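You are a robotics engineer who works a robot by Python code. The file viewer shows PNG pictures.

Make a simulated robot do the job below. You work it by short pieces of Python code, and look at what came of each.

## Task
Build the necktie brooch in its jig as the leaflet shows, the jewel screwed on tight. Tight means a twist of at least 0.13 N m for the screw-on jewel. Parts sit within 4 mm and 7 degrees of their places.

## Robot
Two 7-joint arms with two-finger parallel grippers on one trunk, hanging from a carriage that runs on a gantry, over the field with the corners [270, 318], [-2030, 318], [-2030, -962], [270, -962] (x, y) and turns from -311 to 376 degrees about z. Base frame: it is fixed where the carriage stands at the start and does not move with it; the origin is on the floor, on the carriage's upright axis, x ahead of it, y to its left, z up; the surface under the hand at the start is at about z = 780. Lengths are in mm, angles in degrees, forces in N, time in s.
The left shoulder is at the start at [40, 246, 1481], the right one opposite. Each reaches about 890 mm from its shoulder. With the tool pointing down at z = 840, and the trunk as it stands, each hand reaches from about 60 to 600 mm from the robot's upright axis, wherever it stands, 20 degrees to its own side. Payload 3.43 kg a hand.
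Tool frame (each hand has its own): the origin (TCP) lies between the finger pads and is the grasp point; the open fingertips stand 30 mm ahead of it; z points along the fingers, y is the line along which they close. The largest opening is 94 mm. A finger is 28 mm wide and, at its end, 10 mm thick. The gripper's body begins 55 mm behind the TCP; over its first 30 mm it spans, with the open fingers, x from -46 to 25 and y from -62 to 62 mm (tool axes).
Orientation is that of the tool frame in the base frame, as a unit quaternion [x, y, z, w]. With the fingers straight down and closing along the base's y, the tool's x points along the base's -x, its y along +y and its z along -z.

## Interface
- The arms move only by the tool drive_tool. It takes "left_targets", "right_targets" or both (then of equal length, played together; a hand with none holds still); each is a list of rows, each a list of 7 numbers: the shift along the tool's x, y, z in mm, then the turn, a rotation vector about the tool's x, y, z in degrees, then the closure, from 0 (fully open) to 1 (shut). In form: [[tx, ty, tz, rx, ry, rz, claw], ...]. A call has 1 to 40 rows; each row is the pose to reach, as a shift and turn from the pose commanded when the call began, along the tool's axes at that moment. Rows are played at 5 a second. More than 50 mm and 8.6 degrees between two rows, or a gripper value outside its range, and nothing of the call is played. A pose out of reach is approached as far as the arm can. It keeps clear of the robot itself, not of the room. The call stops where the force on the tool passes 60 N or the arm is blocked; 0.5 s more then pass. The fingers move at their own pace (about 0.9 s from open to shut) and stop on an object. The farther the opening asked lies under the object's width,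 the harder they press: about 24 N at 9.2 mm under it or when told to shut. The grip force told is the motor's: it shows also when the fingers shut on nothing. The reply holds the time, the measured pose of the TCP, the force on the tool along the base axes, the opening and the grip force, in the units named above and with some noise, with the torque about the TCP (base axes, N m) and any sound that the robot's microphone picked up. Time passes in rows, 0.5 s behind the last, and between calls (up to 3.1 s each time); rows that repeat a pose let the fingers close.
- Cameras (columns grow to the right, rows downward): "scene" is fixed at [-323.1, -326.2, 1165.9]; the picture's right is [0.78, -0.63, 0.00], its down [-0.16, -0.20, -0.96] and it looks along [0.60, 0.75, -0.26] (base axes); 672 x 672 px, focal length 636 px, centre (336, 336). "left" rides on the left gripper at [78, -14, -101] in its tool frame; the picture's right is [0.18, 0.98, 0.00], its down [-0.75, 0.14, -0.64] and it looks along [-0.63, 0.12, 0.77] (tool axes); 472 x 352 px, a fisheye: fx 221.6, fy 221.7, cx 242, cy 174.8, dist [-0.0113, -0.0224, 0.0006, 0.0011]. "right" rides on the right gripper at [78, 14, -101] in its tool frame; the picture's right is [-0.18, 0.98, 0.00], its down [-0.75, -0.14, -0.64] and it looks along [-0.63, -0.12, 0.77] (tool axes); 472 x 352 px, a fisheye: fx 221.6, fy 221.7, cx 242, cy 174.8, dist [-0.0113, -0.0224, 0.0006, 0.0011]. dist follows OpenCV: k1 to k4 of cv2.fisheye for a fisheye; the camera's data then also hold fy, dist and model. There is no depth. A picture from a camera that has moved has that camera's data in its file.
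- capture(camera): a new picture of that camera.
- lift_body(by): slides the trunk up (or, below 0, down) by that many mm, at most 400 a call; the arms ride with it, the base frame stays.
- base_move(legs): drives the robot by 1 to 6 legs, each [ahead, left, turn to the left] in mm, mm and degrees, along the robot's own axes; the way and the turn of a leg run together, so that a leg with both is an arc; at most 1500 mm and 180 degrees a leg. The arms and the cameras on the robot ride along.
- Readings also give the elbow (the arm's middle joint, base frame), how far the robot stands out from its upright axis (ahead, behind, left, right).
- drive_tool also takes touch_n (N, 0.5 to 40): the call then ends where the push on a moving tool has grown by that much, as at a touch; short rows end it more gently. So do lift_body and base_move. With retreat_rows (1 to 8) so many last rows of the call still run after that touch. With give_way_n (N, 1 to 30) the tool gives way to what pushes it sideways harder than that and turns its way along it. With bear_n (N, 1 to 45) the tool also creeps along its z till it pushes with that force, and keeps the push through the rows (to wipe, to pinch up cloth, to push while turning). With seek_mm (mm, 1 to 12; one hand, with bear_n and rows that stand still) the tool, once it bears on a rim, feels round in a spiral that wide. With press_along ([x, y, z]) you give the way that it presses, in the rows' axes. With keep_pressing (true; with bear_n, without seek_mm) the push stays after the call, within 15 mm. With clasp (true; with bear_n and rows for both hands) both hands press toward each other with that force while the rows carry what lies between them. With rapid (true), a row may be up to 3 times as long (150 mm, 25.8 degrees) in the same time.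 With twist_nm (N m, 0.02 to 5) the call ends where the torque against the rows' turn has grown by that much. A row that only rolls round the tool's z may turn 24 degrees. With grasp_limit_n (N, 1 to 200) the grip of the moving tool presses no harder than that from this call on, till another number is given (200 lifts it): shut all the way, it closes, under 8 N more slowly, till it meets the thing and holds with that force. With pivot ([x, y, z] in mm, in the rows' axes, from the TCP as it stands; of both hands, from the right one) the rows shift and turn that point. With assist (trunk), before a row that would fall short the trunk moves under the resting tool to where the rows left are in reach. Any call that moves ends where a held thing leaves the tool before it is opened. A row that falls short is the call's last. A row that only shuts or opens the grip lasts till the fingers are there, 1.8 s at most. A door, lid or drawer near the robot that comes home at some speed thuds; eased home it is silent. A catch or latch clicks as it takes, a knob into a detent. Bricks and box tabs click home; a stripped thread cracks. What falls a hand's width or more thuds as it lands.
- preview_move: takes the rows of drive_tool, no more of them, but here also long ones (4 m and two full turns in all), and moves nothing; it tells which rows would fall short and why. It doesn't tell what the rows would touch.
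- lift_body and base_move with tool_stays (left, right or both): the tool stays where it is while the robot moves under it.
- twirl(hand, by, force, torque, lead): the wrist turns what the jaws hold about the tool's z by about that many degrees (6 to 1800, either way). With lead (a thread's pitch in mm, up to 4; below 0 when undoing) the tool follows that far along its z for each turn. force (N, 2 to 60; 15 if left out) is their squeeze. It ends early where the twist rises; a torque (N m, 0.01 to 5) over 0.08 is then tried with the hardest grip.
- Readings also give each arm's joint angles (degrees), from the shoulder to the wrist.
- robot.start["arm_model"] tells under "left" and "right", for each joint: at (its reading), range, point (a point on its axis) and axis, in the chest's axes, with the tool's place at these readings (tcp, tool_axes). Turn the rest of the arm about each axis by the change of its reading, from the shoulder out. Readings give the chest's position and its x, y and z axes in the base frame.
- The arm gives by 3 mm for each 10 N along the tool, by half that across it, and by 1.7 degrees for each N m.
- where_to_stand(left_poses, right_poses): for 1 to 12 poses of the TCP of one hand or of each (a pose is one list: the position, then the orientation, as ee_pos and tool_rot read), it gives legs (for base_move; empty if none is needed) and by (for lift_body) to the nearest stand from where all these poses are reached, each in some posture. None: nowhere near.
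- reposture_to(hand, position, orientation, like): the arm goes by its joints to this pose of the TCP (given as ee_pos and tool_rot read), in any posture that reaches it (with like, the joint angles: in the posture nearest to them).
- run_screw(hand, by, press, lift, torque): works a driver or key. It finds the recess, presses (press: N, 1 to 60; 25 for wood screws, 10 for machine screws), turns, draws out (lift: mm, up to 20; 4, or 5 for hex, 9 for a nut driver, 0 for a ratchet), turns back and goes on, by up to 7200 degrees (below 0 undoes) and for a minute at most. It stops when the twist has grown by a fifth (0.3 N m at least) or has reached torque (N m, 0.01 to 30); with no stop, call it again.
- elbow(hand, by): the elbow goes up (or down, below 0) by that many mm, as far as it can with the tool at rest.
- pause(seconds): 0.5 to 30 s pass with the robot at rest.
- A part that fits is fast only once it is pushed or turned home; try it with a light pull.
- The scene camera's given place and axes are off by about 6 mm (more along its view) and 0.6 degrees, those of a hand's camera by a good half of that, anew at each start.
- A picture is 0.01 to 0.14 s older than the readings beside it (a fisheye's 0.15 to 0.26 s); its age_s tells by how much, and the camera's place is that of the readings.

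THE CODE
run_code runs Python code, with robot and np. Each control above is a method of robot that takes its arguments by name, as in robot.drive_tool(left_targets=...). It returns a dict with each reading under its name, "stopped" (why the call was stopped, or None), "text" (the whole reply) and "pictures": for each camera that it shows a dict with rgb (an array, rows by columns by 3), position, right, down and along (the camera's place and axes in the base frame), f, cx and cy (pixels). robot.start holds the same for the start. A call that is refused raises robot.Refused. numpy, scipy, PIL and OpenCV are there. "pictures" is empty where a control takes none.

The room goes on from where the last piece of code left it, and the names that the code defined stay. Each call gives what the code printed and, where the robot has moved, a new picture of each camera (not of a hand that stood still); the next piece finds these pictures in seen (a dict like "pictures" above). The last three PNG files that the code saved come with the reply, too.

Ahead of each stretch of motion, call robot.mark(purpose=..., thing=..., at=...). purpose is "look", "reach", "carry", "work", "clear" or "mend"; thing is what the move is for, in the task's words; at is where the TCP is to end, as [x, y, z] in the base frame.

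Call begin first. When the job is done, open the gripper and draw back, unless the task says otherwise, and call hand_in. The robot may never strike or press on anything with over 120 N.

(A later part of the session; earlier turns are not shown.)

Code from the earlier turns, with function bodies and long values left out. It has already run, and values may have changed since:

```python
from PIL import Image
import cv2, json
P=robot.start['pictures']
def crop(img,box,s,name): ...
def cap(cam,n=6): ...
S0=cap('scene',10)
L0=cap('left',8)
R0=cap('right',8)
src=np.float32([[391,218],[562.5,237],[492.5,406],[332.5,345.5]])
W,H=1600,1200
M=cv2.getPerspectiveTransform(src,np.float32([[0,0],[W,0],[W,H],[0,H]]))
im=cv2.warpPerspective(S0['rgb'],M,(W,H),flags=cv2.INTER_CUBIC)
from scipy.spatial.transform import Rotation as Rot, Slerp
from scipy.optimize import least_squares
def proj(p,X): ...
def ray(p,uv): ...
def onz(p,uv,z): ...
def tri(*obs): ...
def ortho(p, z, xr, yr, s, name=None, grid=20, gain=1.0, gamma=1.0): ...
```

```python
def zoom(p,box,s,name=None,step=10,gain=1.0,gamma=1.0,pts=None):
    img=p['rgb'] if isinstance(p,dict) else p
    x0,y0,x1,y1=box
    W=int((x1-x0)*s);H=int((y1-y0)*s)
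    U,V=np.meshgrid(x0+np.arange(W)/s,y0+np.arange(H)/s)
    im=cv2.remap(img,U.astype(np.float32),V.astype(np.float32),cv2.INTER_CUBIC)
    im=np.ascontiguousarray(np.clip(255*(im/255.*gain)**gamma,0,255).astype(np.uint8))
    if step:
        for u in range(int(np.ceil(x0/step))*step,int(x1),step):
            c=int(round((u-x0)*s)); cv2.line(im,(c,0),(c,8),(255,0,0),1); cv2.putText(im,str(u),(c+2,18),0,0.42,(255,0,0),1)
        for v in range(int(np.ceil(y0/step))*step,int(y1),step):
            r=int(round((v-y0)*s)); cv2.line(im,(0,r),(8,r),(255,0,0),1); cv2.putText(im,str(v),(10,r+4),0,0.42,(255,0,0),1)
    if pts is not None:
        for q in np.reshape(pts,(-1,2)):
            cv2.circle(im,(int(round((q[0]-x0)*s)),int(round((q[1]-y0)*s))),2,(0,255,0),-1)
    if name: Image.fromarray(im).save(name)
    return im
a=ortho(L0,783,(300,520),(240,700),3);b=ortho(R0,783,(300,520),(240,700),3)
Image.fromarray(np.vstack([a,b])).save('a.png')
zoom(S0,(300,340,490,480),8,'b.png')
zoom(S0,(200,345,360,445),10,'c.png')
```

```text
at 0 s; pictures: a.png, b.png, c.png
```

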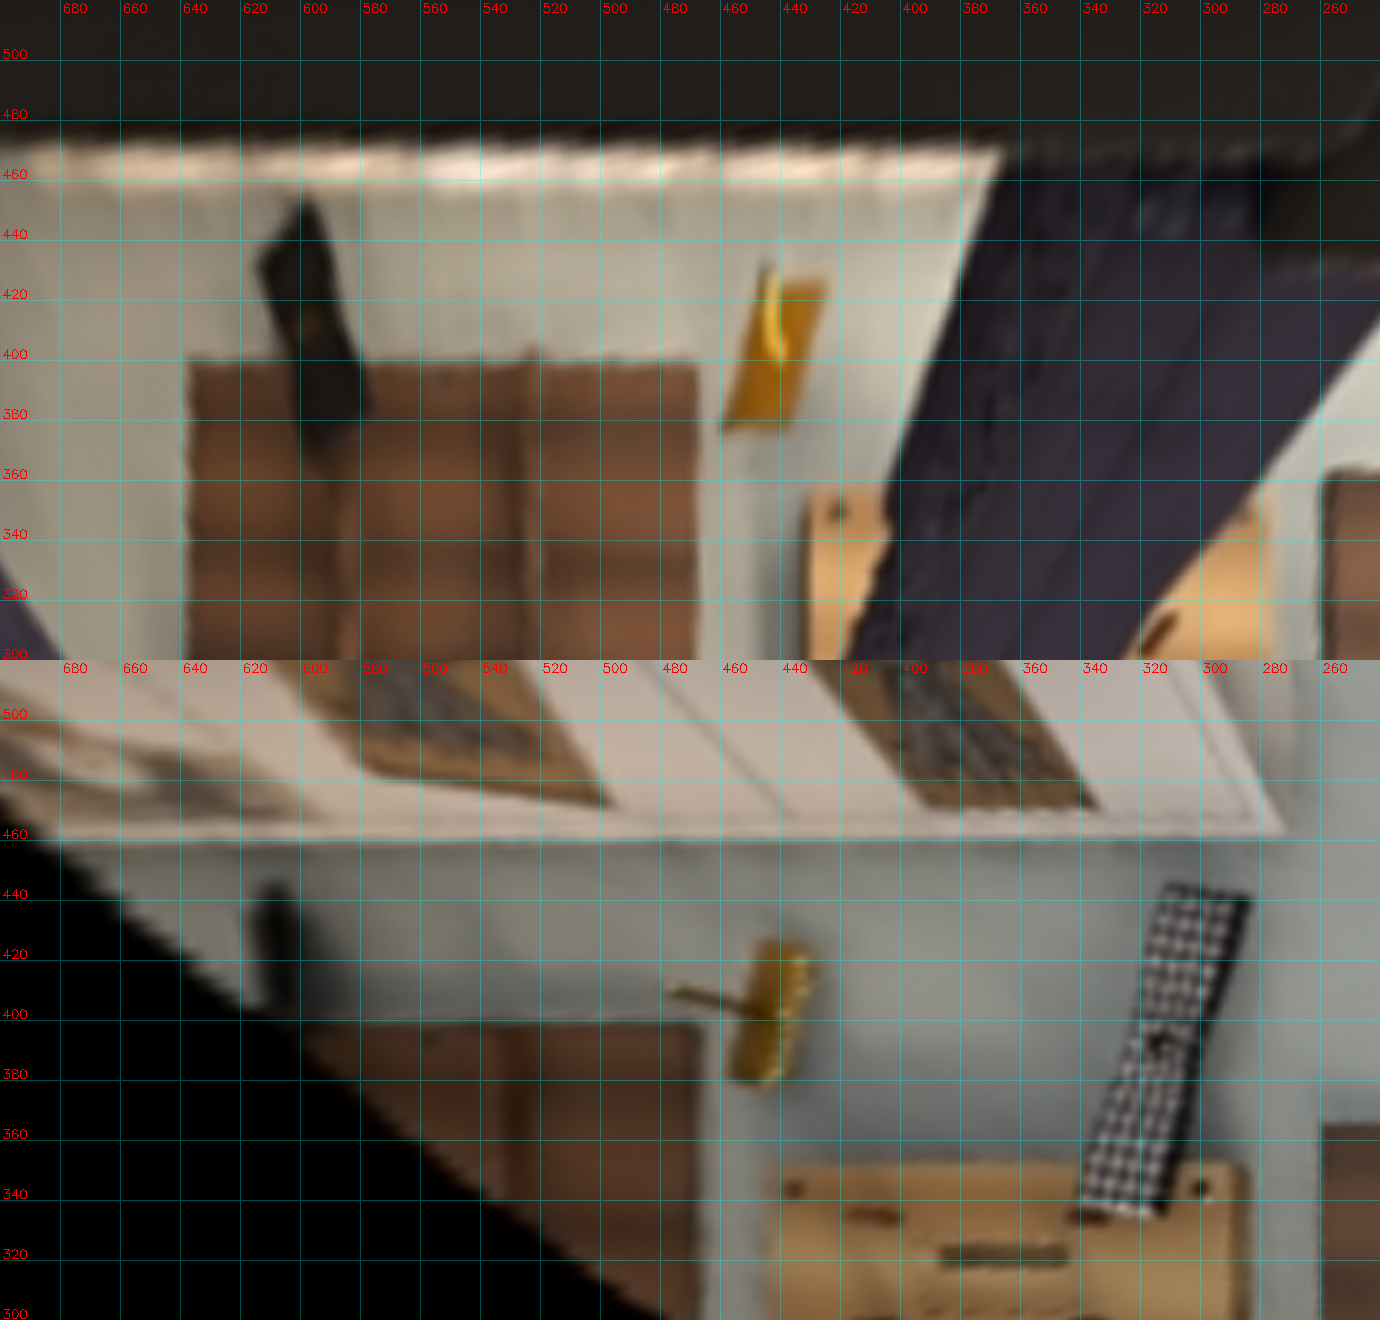

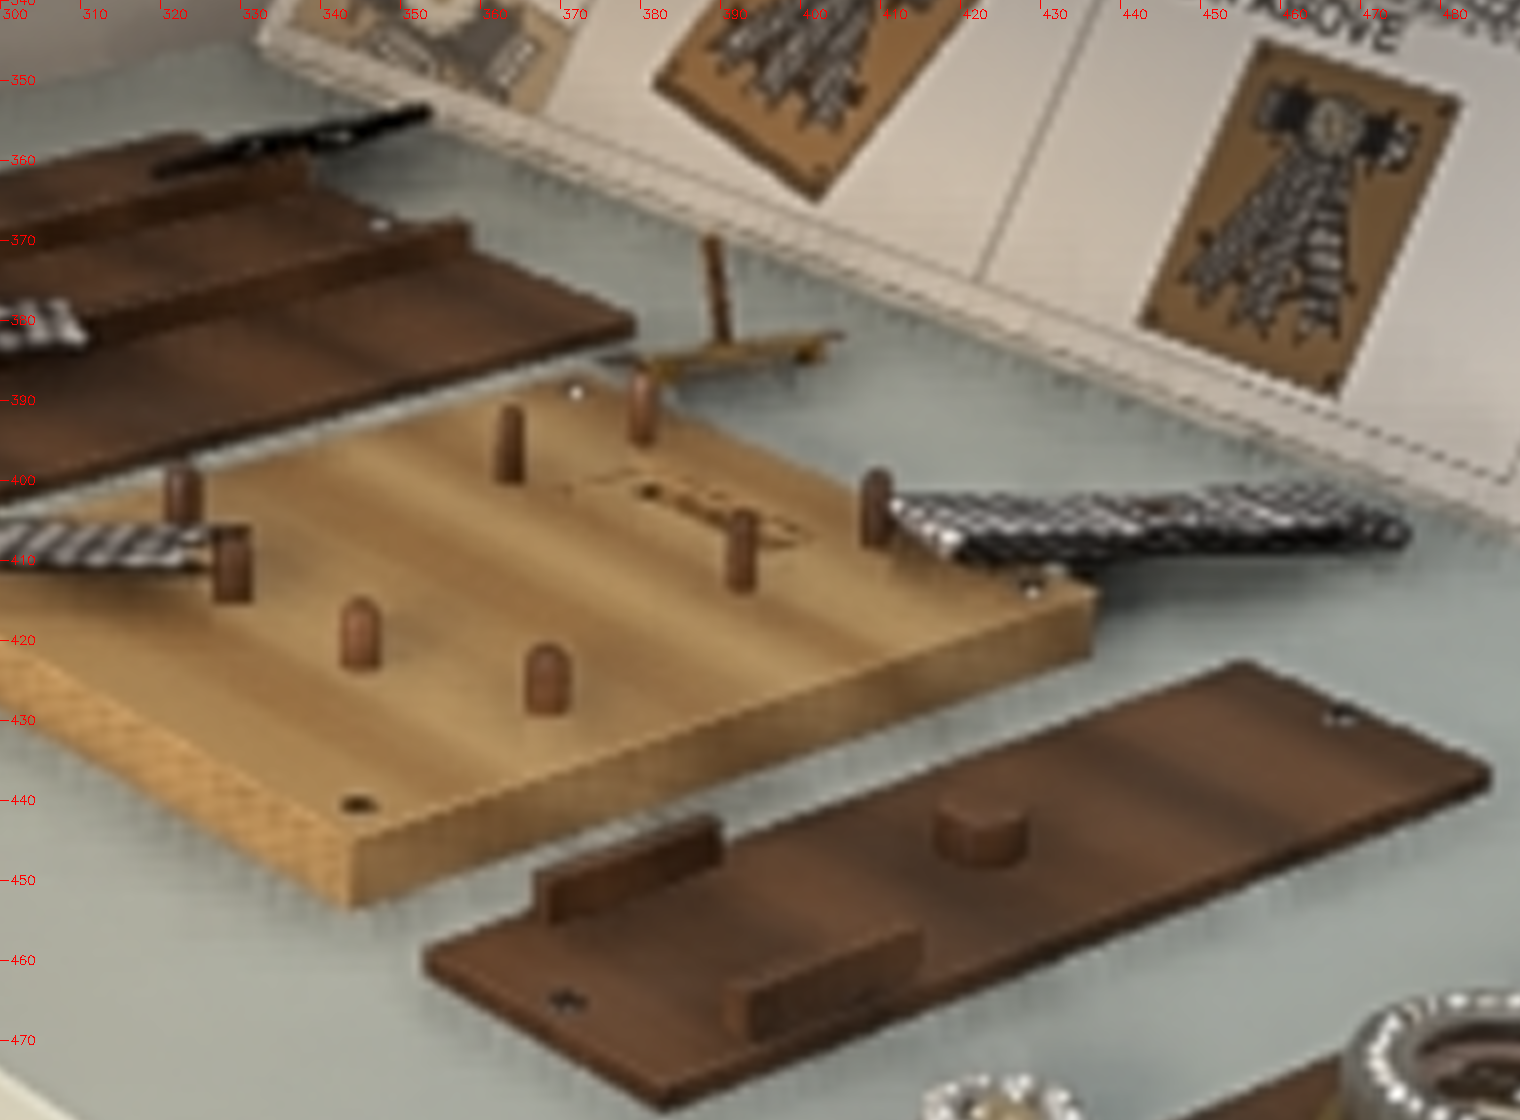

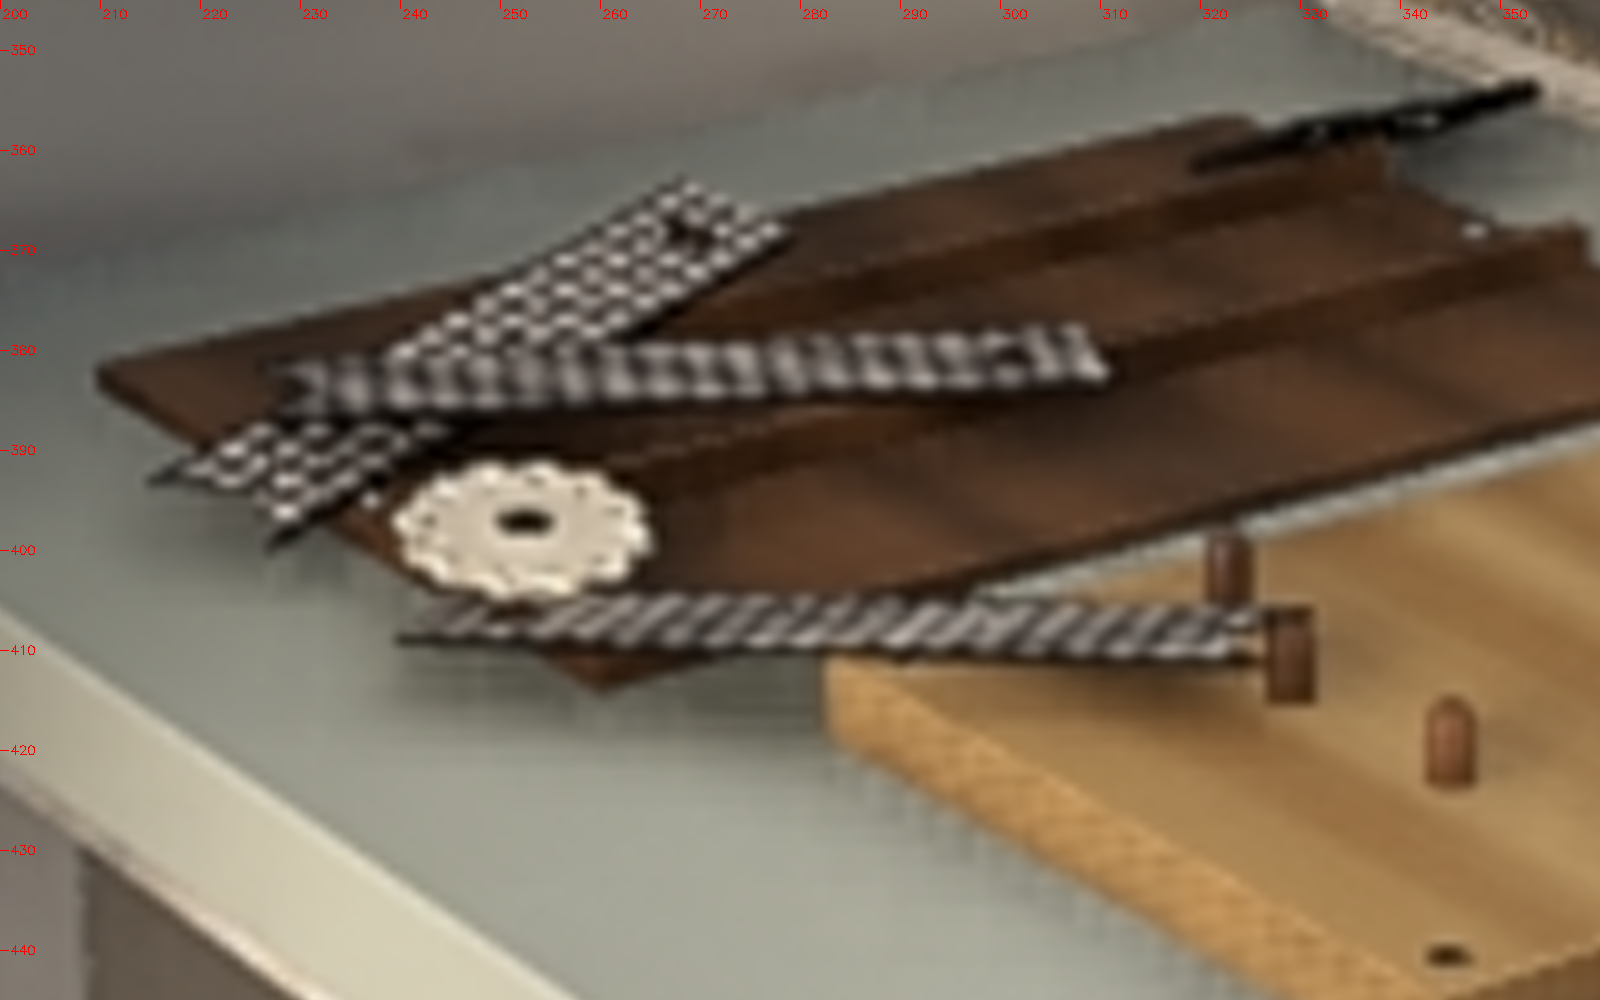

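```python
zoom(L0,(50,55,200,205),10,'a.png')
zoom(L0,(170,55,320,215),10,'b.png')
zoom(R0,(305,0,465,110),10,'c.png')
```

```text
at 0 s; pictures: a.png, b.png, c.png
```

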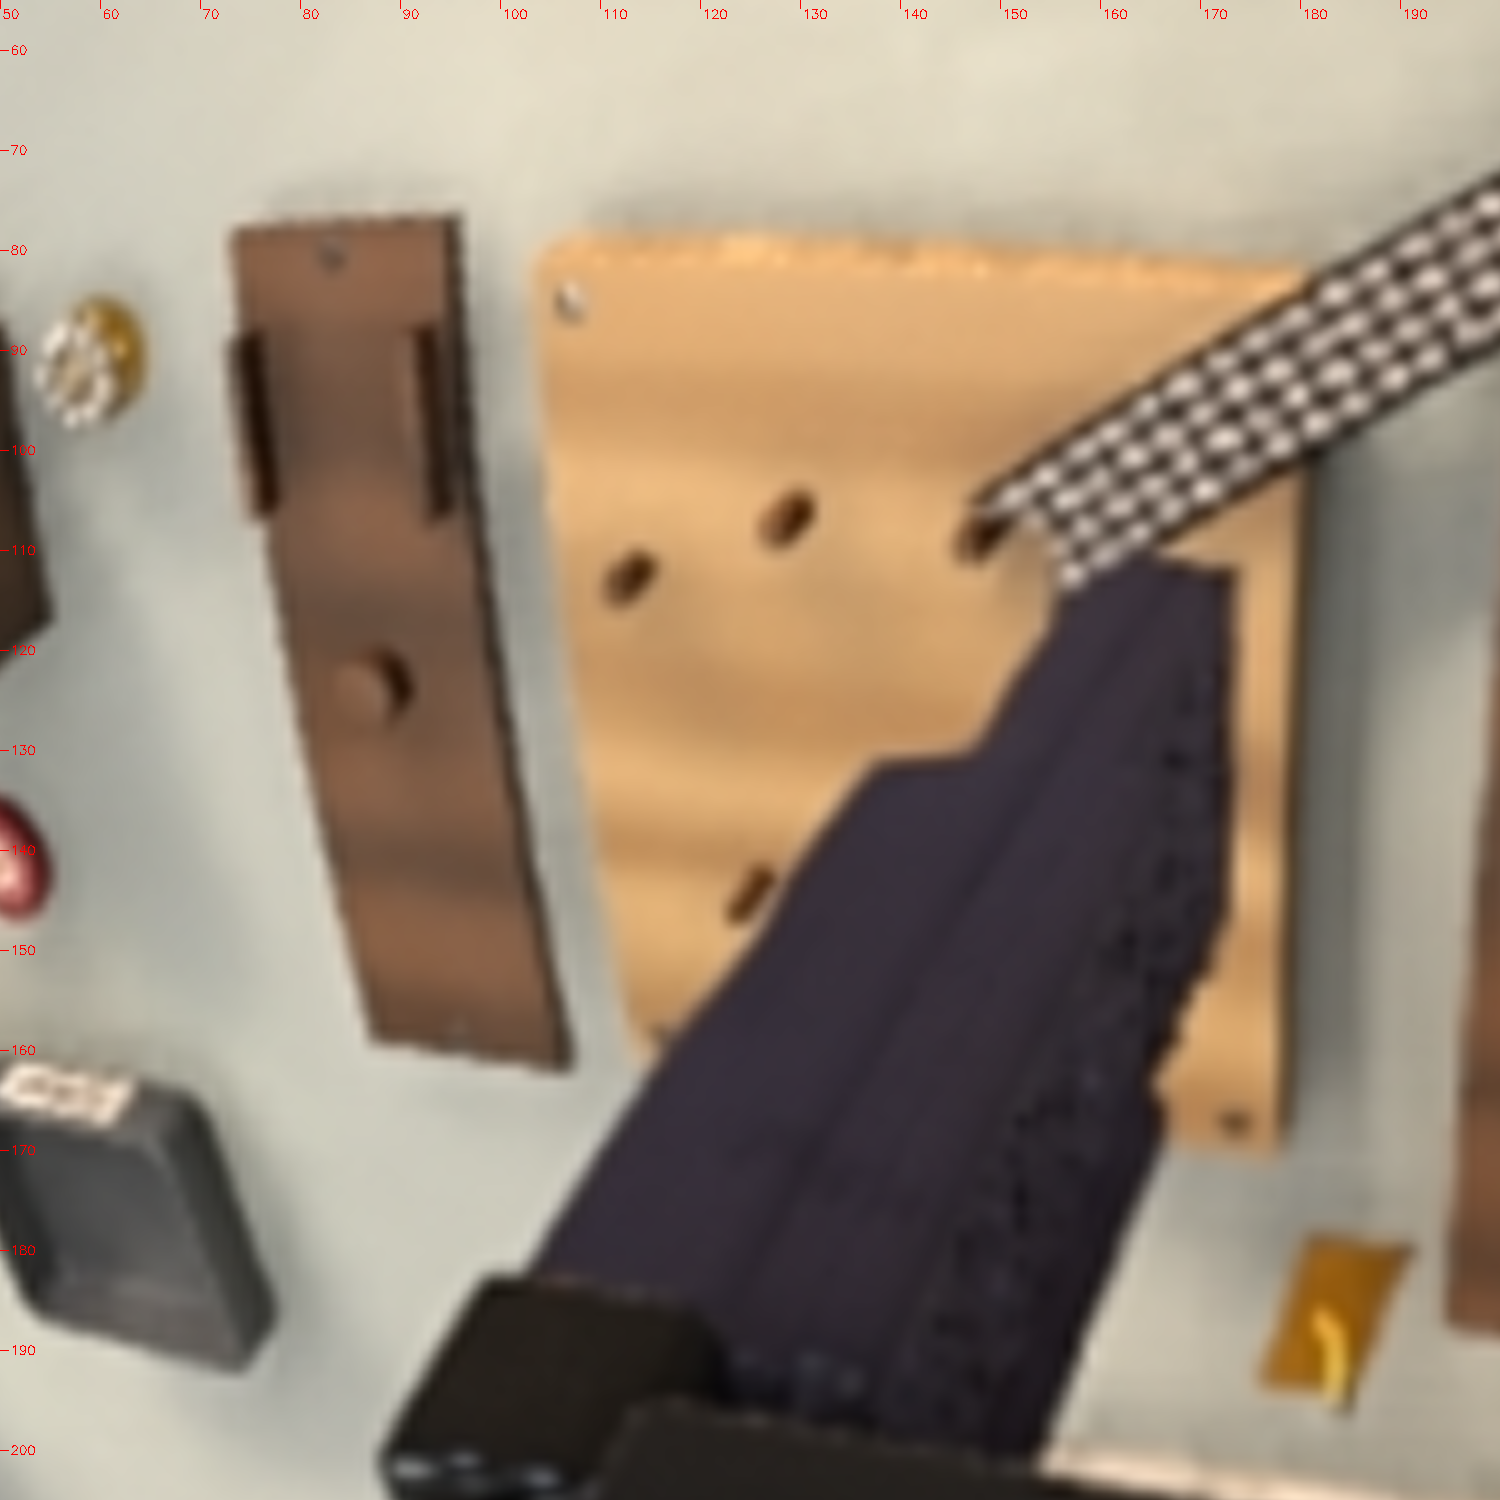

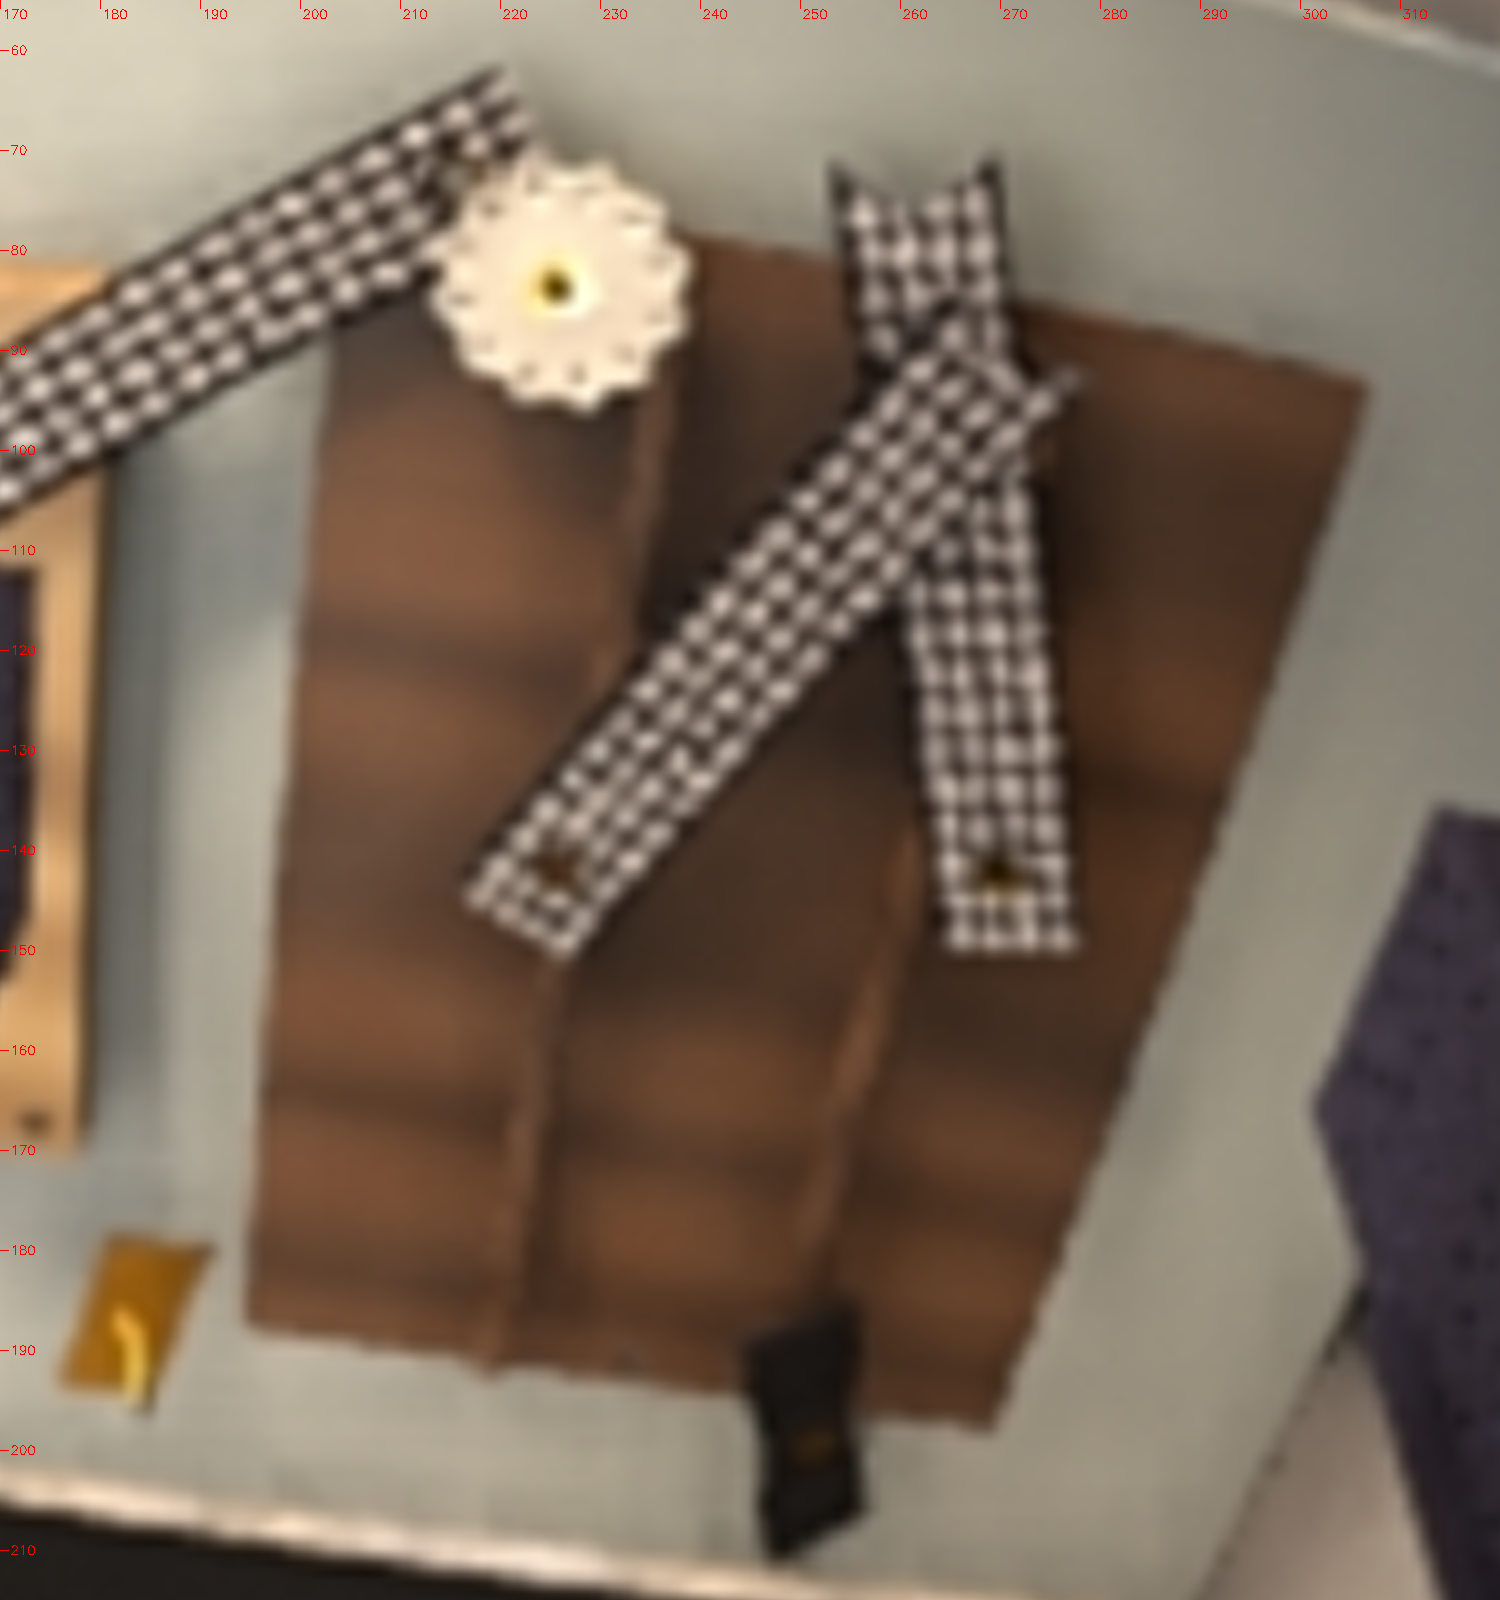

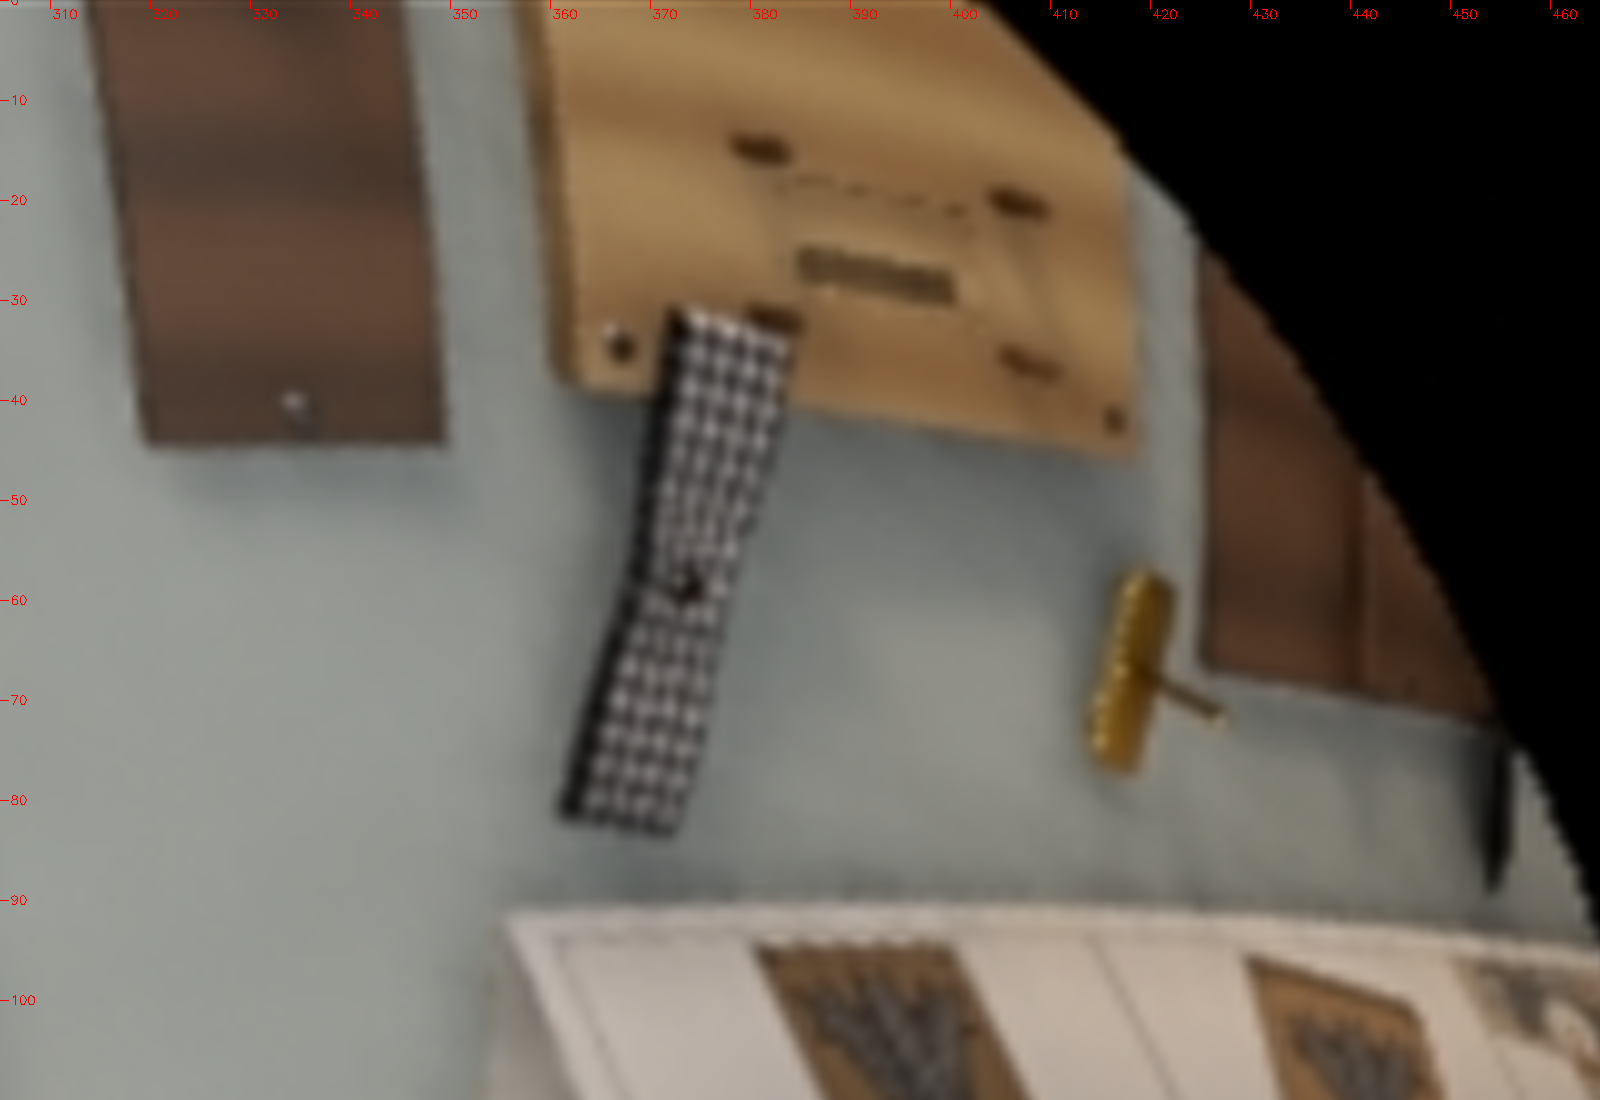

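```python
def cap(cam,n=6):
    ims=[];ps=[]
    for i in range(n):
        r=robot.capture(camera=cam); p=r['pictures'][cam]; ims.append(p['rgb'].astype(np.float32)); ps.append(p)
    p=dict(p); p['rgb']=np.clip(np.mean(ims,0),0,255).astype(np.uint8)
    p['sd']=np.std([q['position'] for q in ps],0)
    for k in ['position','right','down','along']: p[k]=np.mean([q[k] for q in ps],0)
    U,_,Vt=np.linalg.svd(np.stack([p['right'],p['down'],p['along']],1)); Rm=U@Vt
    p['right'],p['down'],p['along']=Rm.T; p['cam']=cam
    p['r']={k:v for k,v in r.items() if k!='pictures'}
    return p
S0=cap('scene',10); L0=cap('left',8); R0=cap('right',8)
print(L0['position'],L0['sd'],L0['r'], R0['position'],R0['sd'])
V={'S0':S0,'L0':L0,'R0':R0}
OBS={
'jig_scr_nr':{'S0':(344.6,440.5),'L0':(107,85.1)},
'jig_scr_fr':{'S0':(429,413.3),'R0':(367.1,34.6),'L0':(116.3,158.4)},
'jig_scr_fl':{'S0':(372,388.9),'R0':(416.4,42),'L0':(173.4,167.2)},
'sb_scr_n':{'S0':(370.8,465),'L0':(83.2,80.5)},
'sb_scr_f':{'S0':(467.6,429.2),'L0':(95.8,157.8),'R0':(334.8,40.7)},
'sb_fl':{'S0':(455.6,422.3),'R0':(350,44.8),'L0':(106.5,162.5)},
'sb_fr':{'S0':(486.3,435.8),'R0':(320.3,44.9),'L0':(87,159.4)},
'sb_nr':{'S0':(383.3,476),'L0':(72.8,78.2)},
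'sb_nl':{'S0':(353,458.8),'L0':(94.6,76.7)},
'bb_fr':{'S0':(379.3,379.5),'L0':(194.2,187.7),'R0':(425.7,67.2)},
'bb_fl':{'S0':(323.5,356.3),'L0':(269.3,198.5)},
'bb_nl':{'S0':(209.6,381.8),'L0':(307,93.5)},
'pegA_top':{'S0':(368.5,422.5),'L0':(112.1,113.9)},
'pegB_top':{'S0':(345.1,416.7),'L0':(127.8,108)},
'pegE_top':{'S0':(392.8,405),'L0':(123.8,146.2),'R0':(382.8,15.4)},
'lace0':{'S0':(252.5,397.1),'L0':(225.5,83.7)},
'tB_hole':{'S0':(268.6,368),'L0':(269.7,142.2)},
'tB_tipR':{'S0':(226.6,400),'L0':(253.2,70.7)},
'tB_tipL':{'S0':(214.7,393.3),'L0':(269.7,70)},
'tA_hole':{'S0':(301.5,380.5),'L0':(225.8,142)},
'tC_cornN':{'S0':(239.5,408.8),'L0':(220,61.6)},
'post_top0':{'S0':(388.9,369.6),'L0':(184,196),'R0':(427,71.7)},
'post_bot0':{'S0':(390.4,383),'L0':(182.7,186.7),'R0':(418.6,67)},
'cb_hole':{'S0':(444,403.6),'R0':(373.8,58.5)},
'leaf_br':{'S0':(492.5,406),'R0':(355.5,91.5)},
}
CAL={'scene':np.zeros(6),'left':np.zeros(6),'right':np.zeros(6)}
VC={}
def adj(p,c):
    q=dict(p); Rm=np.stack([p['right'],p['down'],p['along']],1)
    q['position']=p['position']+Rm@c[:3]; R2=Rm@Rot.from_rotvec(np.radians(c[3:])).as_matrix()
    q['right'],q['down'],q['along']=R2.T; return q
def C(v):
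    if isinstance(v,str): return adj(V[v],CAL[V[v]['cam']]+VC.get(v,0))
    return adj(v,CAL[v['cam']])
PT={}
EXTRA=[]
def bundle(verbose=True):
    names=[n for n in OBS if len(OBS[n])>=2]
    views=sorted({v for n in names for v in OBS[n] if V[v]['cam']!='scene'})
    X0=[tri(*[(C(v),uv) for v,uv in OBS[n].items()])[0] for n in names]
    cams=['scene','left','right']
    x0=np.concatenate([np.concatenate([CAL[c] for c in cams]),np.zeros(6*len(views)),np.ravel(X0)])
    sig={'scene':np.array([4,4,7,.4,.4,.4]),'left':np.array([2.2,2.2,3.5,.25,.25,.25]),'right':np.array([2.2,2.2,3.5,.25,.25,.25])}
    sv=np.array([.3,.3,.3,.07,.07,.07])
    allv=sorted({v for n in names for v in OBS[n]})
    idx={v:[i for i,n in enumerate(names) if v in OBS[n]] for v in allv}
    uvs={v:np.array([OBS[names[i]][v] for i in idx[v]]) for v in allv}
    def un(x):
        return {c:x[6*i:6*i+6] for i,c in enumerate(cams)},{v:x[18+6*i:24+6*i] for i,v in enumerate(views)},x[18+6*len(views):].reshape(-1,3)
    def f(x):
        cal,vc,X=un(x); r=[cal[c]/sig[c] for c in cams]+[vc[v]/sv for v in views]
        for v in allv:
            e=((proj(adj(V[v],cal[V[v]['cam']]+vc.get(v,0)),X[idx[v]])-uvs[v])/0.4).ravel()
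            r.append(np.sign(e)*np.sqrt(2*4*(np.sqrt(1+e*e/4)-1)))
        d=dict(zip(names,X))
        for g in EXTRA: r.append(np.atleast_1d(g(d,cal)))
        return np.concatenate(r)
    s=least_squares(f,x0); cal,vc,X=un(s.x); CAL.update(cal); VC.update(vc); PT.update(dict(zip(names,X)))
    sd=np.sqrt(np.diag(np.linalg.inv(s.jac.T@s.jac))); sc,_,sX=un(sd)
    for c in cams: print(c,CAL[c].round(2),'+-',sc[c].round(2))
    if verbose:
        for i,n in enumerate(names): print(n,PT[n].round(1),sX[i].round(1),{v:(proj(C(v),PT[n])-uv).round(1).tolist() for v,uv in OBS[n].items()})
EXTRA=[lambda d,c:np.array([d['jig_scr_nr'][2]-d['jig_scr_fr'][2],d['jig_scr_fl'][2]-d['jig_scr_fr'][2],d['sb_scr_n'][2]-d['sb_scr_f'][2],d['bb_fr'][2]-d['bb_nl'][2],d['bb_fr'][2]-d['bb_fl'][2],d['sb_nr'][2]-d['sb_fl'][2]])/0.4]
bundle()
```

```text
[  55.9  510.8 1131.3] [7.10542736e-15 5.68434189e-14 0.00000000e+00] {'stopped': None, 'text': 'taken', 'taken': ''} [ 310.2   73.1 1172.8] [0.00000000e+00 1.42108547e-14 0.00000000e+00]
scene [-0.13  1.41  2.11 -0.41 -0.63 -0.59] +- [2.84 2.93 4.6  0.14 0.17 0.16]
left [ 0.49  0.88  1.79 -0.04  0.03  0.  ] +- [2.05 1.84 2.51 0.19 0.2  0.17]
right [-0.96 -0.39 -2.29  0.1  -0.12  0.11] +- [1.88 1.93 2.67 0.23 0.21 0.19]
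jig_scr_nr [178.5 294.4 793.6] [2.2 2.  3.1] {'S0': [0.0, 0.1], 'L0': [0.1, 0.0]}
jig_scr_fr [340.9 293.6 793.6] [2.6 2.  3.1] {'S0': [-0.2, -0.1], 'R0': [-0.1, 0.1], 'L0': [-0.3, 0.2]}
jig_scr_fl [341.4 424.9 793.6] [2.7 2.2 3.1] {'S0': [-0.1, -0.1], 'R0': [-0.4, 0.1], 'L0': [0.1, -0.1]}
sb_scr_n [170.9 230.7 785.5] [2.2 2.  3.1] {'S0': [0.1, -0.1], 'L0': [0.1, -0.2]}
sb_scr_f [355.7 229.4 785.5] [2.7 2.  3.2] {'S0': [0.0, 0.4], 'L0': [-0.3, 0.5], 'R0': [0.3, -0.2]}
sb_fl [363.7 259.5 784.5] [2.7 2.  3.2] {'S0': [0.1, -0.0], 'R0': [-0.1, -0.1], 'L0': [0.3, -0.1]}
sb_fr [363.3 200.8 784.2] [2.7 2.  3.3] {'S0': [0.3, -0.1], 'R0': [0.2, -0.2], 'L0': [0.2, -0.3]}
sb_nr [165.2 200.7 784.5] [2.2 2.1 3.1] {'S0': [0.0, -0.1], 'L0': [-0.1, -0.1]}
sb_nl [164.9 259.7 784.4] [2.2 2.  3.1] {'S0': [-0.0, 0.0], 'L0': [-0.0, 0.0]}
bb_fr [397.5 468.6 785.8] [3.  2.4 3.4] {'S0': [0.2, -0.0], 'L0': [0.0, -0.0], 'R0': [0.2, -0.1]}
bb_fl [399.7 637.5 785.8] [3.4 3.3 3.4] {'S0': [-0.0, 0.1], 'L0': [0.0, 0.0]}
bb_nl [150.6 637.5 785.8] [2.4 3.1 3.4] {'S0': [-0.2, 0.1], 'L0': [-0.1, 0.1]}
pegA_top [231.2 306.  802.5] [2.3 2.  3.1] {'S0': [-0.0, 0.0], 'L0': [-0.0, 0.0]}
pegB_top [216.8 341.2 803.2] [2.3 2.  3.1] {'S0': [0.0, -0.0], 'L0': [0.0, -0.0]}
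pegE_top [296.7 326.1 806.9] [2.5 2.  3.1] {'S0': [0.1, 0.1], 'L0': [0.0, 0.1], 'R0': [0.1, -0.2]}
lace0 [158.7 504.3 796.7] [2.3 2.3 3.2] {'S0': [0.1, -0.0], 'L0': [0.0, -0.0]}
tB_hole [246.1 595.2 803.7] [2.6 2.9 3.4] {'S0': [0.1, -0.0], 'L0': [0.0, -0.1]}
tB_tipR [132.8 542.7 785.8] [2.3 2.5 3.3] {'S0': [0.0, -0.0], 'L0': [0.0, -0.0]}
tB_tipL [124.6 566.7 792. ] [2.3 2.6 3.4] {'S0': [0.2, -0.0], 'L0': [0.1, -0.2]}
tA_hole [264.5 520.4 797.2] [2.6 2.5 3.3] {'S0': [-0.2, 0.1], 'L0': [-0.1, 0.2]}
tC_cornN [126.5 490.  789.2] [2.3 2.3 3.2] {'S0': [-0.1, 0.0], 'L0': [-0.1, 0.1]}
post_top0 [402.9 450.4 808.5] [3.  2.4 3.2] {'S0': [0.1, -0.2], 'L0': [0.1, -0.4], 'R0': [0.0, 0.1]}
post_bot0 [399.8 442.7 785.9] [3.  2.4 3.3] {'S0': [-0.0, 0.1], 'L0': [-0.1, 0.1], 'R0': [0.2, 0.0]}
cb_hole [388.3 306.7 793.7] [2.9 2.2 3.3] {'S0': [-0.1, -0.1], 'R0': [-0.2, 0.1]}
leaf_br [460.2 268.9 784.5] [3.3 2.3 3.5] {'S0': [-0.4, -0.1], 'R0': [-0.6, 0.3]}
at 0 s; pictures: none, as the robot has not moved
```

```python
def onplane(p,uv,P0,n):
    d=ray(p,uv); n=np.asarray(n,float); return p['position']+d*((np.asarray(P0)-p['position'])@n)/(d@n)
print('leaf top r',onplane(C('S0'),(562.5,237),[0,269,0],[0,1,0]), 'leaf bl',onz(C('S0'),(332.5,345.5),783))
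print('table corner',onz(C('S0'),(163,382),780))
a=zoom(S0,(150,130,280,290),6); b=zoom(S0,(542,120,672,280),6)
Image.fromarray(np.hstack([a,b])).save('a.png')
zoom(L0,(80,90,400,260),4.5,'b.png',step=20,gamma=0.6)
RD=Rot.from_quat([0,1,0,0])
def Ryaw(psi,n=None):
    R=Rot.from_euler('z',psi,degrees=True)*RD
    if n is not None:
        n=np.asarray(n,float);n=n/np.linalg.norm(n); ax=np.cross([0,0,1],n); s=np.linalg.norm(ax)
        if s>1e-9: R=Rot.from_rotvec(ax/s*np.arctan2(s,n[2]))*R
    return R
ST={'p':np.array(robot.start['left_ee_pos'],float),'R':Rot.from_quat(robot.start['left_tool_rot']),'c':0.0}
def row(p,R,c):
    return [*(ST['R'].inv().apply(np.asarray(p)-ST['p'])).tolist(),*(ST['R'].inv()*R).as_rotvec(degrees=True).tolist(),float(c)]
def prev(ws):
    r=robot.preview_move(left_targets=[row(p,R,0) for p,R in ws]); print(r['text']); return r
n0=PT['post_top0']-PT['post_bot0']
r=prev([([300,440,900],Ryaw(-60)),([405,457,825],Ryaw(-105,n0)),([390,430,880],Ryaw(-80)),([316,360,830],Ryaw(0))])
print(r)
```

```text
leaf top r [ 609.14136551  269.         1043.04492617] leaf bl [466.19925856 694.50985321 783.        ]
table corner [ 91.96917993 700.86245381 780.        ]
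every row is in reach
{'stopped': None, 'text': 'every row is in reach', 'every row is in reach': '', 'pictures': {}}
at 0 s; pictures: scene, a.png, b.png
```

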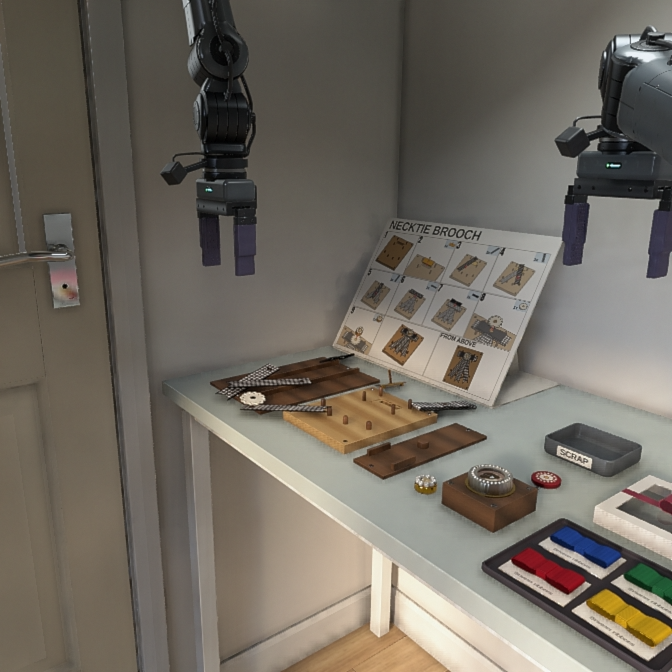

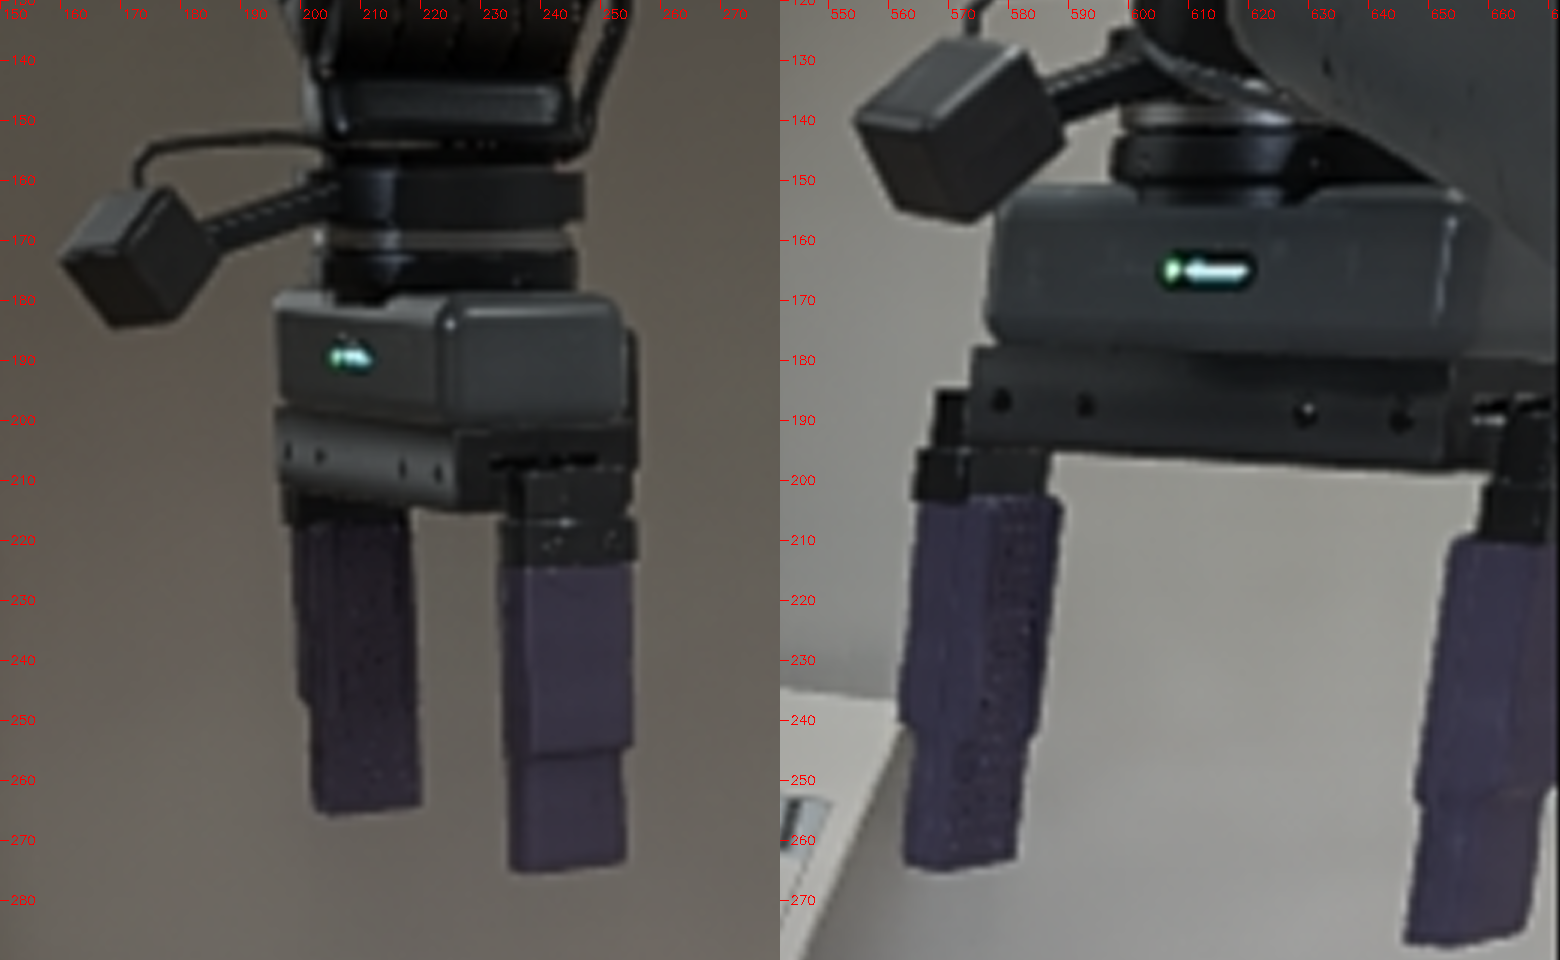

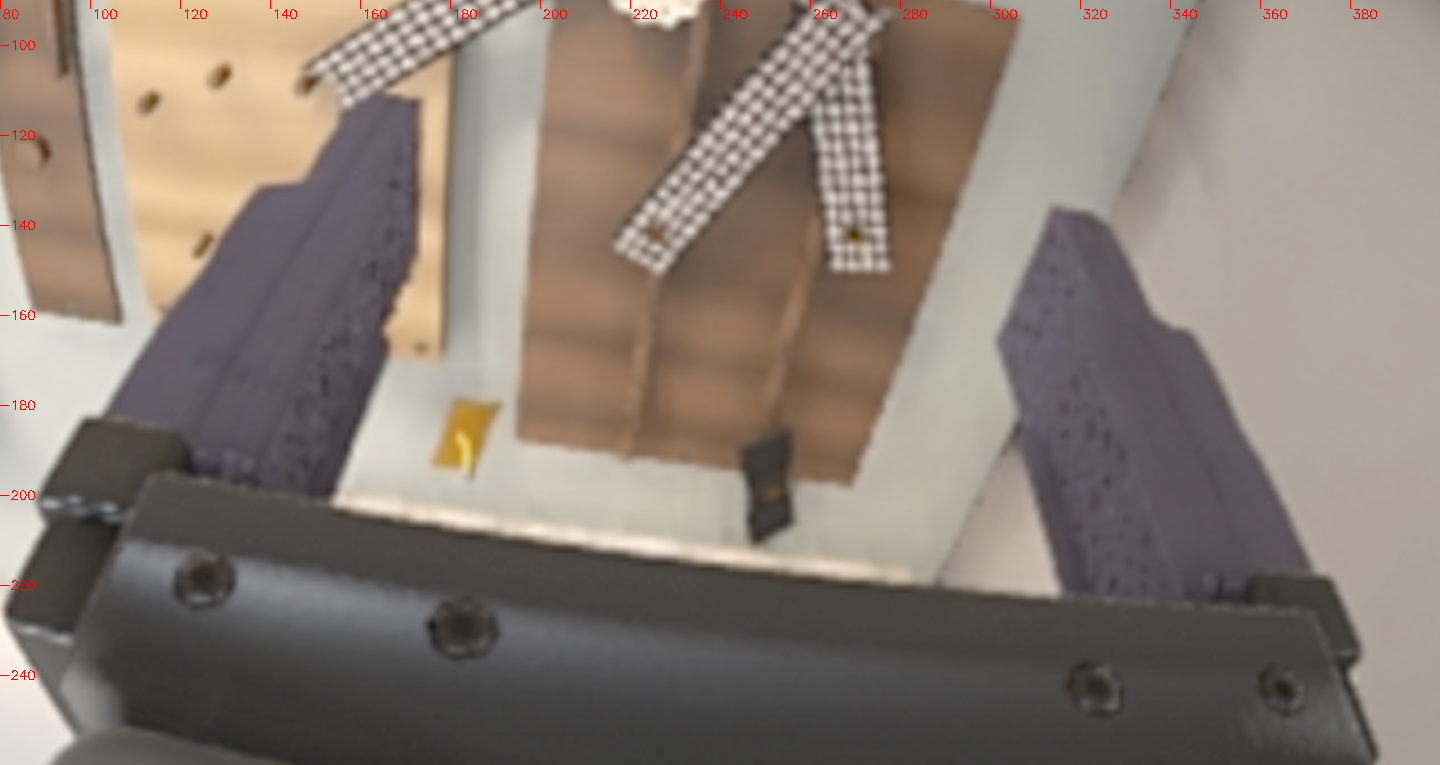

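```python
Rt=Rot.from_quat(robot.start['left_tool_rot']); pt=np.array(robot.start['left_ee_pos'])
for q in [(14,-47,30),(-14,-47,30),(14,47,30),(-14,47,30),(14,-57,30),(-14,-57,30),(14,57,30)]:
    X=pt+Rt.apply(q); print(q,proj(L0,X).round(1),proj(C('S0'),X).round(1))
for uv,y in [((173.3,112),-47),((173,145),-47),((313.5,135.5),47),((301.3,166),47)]:
    print(uv,Rt.inv().apply(onplane(L0,uv,pt+Rt.apply([0,y,0]),[0,1,0])-pt).round(1))
print(Rt.inv().apply(L0['position']-pt), Rt.inv().apply(np.stack([L0['right'],L0['down'],L0['along']])))
Rr=Rot.from_quat(robot.start['right_tool_rot']); pr=np.array(robot.start['right_ee_pos'])
print(Rr.inv().apply(R0['position']-pr), Rr.inv().apply(np.stack([R0['right'],R0['down'],R0['along']])))
AM=robot.start['arm_model']['left']
def fk(q):
    p=np.array(AM['tcp'],float); R=Rot.from_matrix(np.array(AM['tool_axes']).T); el=np.array(AM['point'][3],float)
    for i in range(6,-1,-1):
        r=Rot.from_rotvec(np.array(AM['axis'][i])*np.radians(q[i]-AM['at'][i])); o=np.array(AM['point'][i])
        p=o+r.apply(p-o); R=r*R
        if i<3: el=o+r.apply(el-o)
    return p,R,el
def ik(p,R,q0,chest=np.array([0,0,1480.])):
    def f(q):
        a,b,_=fk(q); return np.concatenate([a+chest-p,(b*R.inv()).as_rotvec(degrees=True)*3,(q-q0)*0.01])
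    return least_squares(f,q0).x
q=np.array(AM['at']); pp=pt; ps=0
for P_,psi in [([405,457,825],-105),([316,360,830],0),([316,360,830],-90),([220,540,825],-207),([270,375,825],-201),([400,600,825],-90),([182,165,815],-90)]:
    for t in np.linspace(0,1,12)[1:]: q=ik(pp+(np.array(P_)-pp)*t,Ryaw(ps+(psi-ps)*t),q)
    pp=np.array(P_);ps=psi; print(P_,psi,q.round(0),fk(q)[2].round(0))
```

```text
(14, -47, 30) [174.6 111.5] [233.9 275.3]
(-14, -47, 30) [173.8 146.8] [250.8 273.3]
(14, 47, 30) [311.9 134.5] [204.  266.5]
(-14, 47, 30) [299.1 165.7] [220.2 264.8]
(14, -57, 30) [160.3 110. ] [237.4 276.3]
(-14, -57, 30) [160.8 145.1] [254.4 274.3]
(14, 57, 30) [324.3 137.3] [201.1 265.7]
(173.3, 112) [ 15.2 -47.   26.7]
(173, 145) [-10.9 -47.   27.6]
(313.5, 135.5) [15. 47. 27.]
(301.3, 166) [-11.3  47.   26.3]
[  76.7  -13.7 -100.3] [[ 0.18267668  0.98317126  0.00187067]
 [-0.75301167  0.14113506 -0.64269303]
 [-0.63214133  0.11599639  0.76612152]]
[ 77.23244557  16.14556755 -99.9       ] [[-1.81163494e-01  9.83452731e-01  7.17718776e-04]
 [-7.54308649e-01 -1.38484130e-01 -6.41748087e-01]
 [-6.31029516e-01 -1.16802707e-01  7.66915170e-01]]
[405, 457, 825] -105 [ 28.  46. -56.  54. -52. -21. -27.] [ 174.  470. -218.]
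[316, 360, 830] 0 [ -3.  40. -23.  82. -55. -46.  76.] [  55.  453. -270.]
[316, 360, 830] -90 [ 10.  50. -49.  83. -50. -35.   2.] [ 103.  490. -229.]
[220, 540, 825] -207 [  15.   70.  -76.   78.  -29.   -8. -118.] [  84.  554. -137.]
[270, 375, 825] -201 [  19.   59.  -73.   89.  -39.  -28. -101.] [ 115.  520. -188.]
[400, 600, 825] -90 [ 34.  35.  -3.   7. -40. -38. -82.] [ 220.  442. -213.]
[182, 165, 815] -90 [-23.  24. -34.  99. -15. -66. -36.] [ -58.  371. -301.]
at 0 s; pictures: none, as the robot has not moved
```

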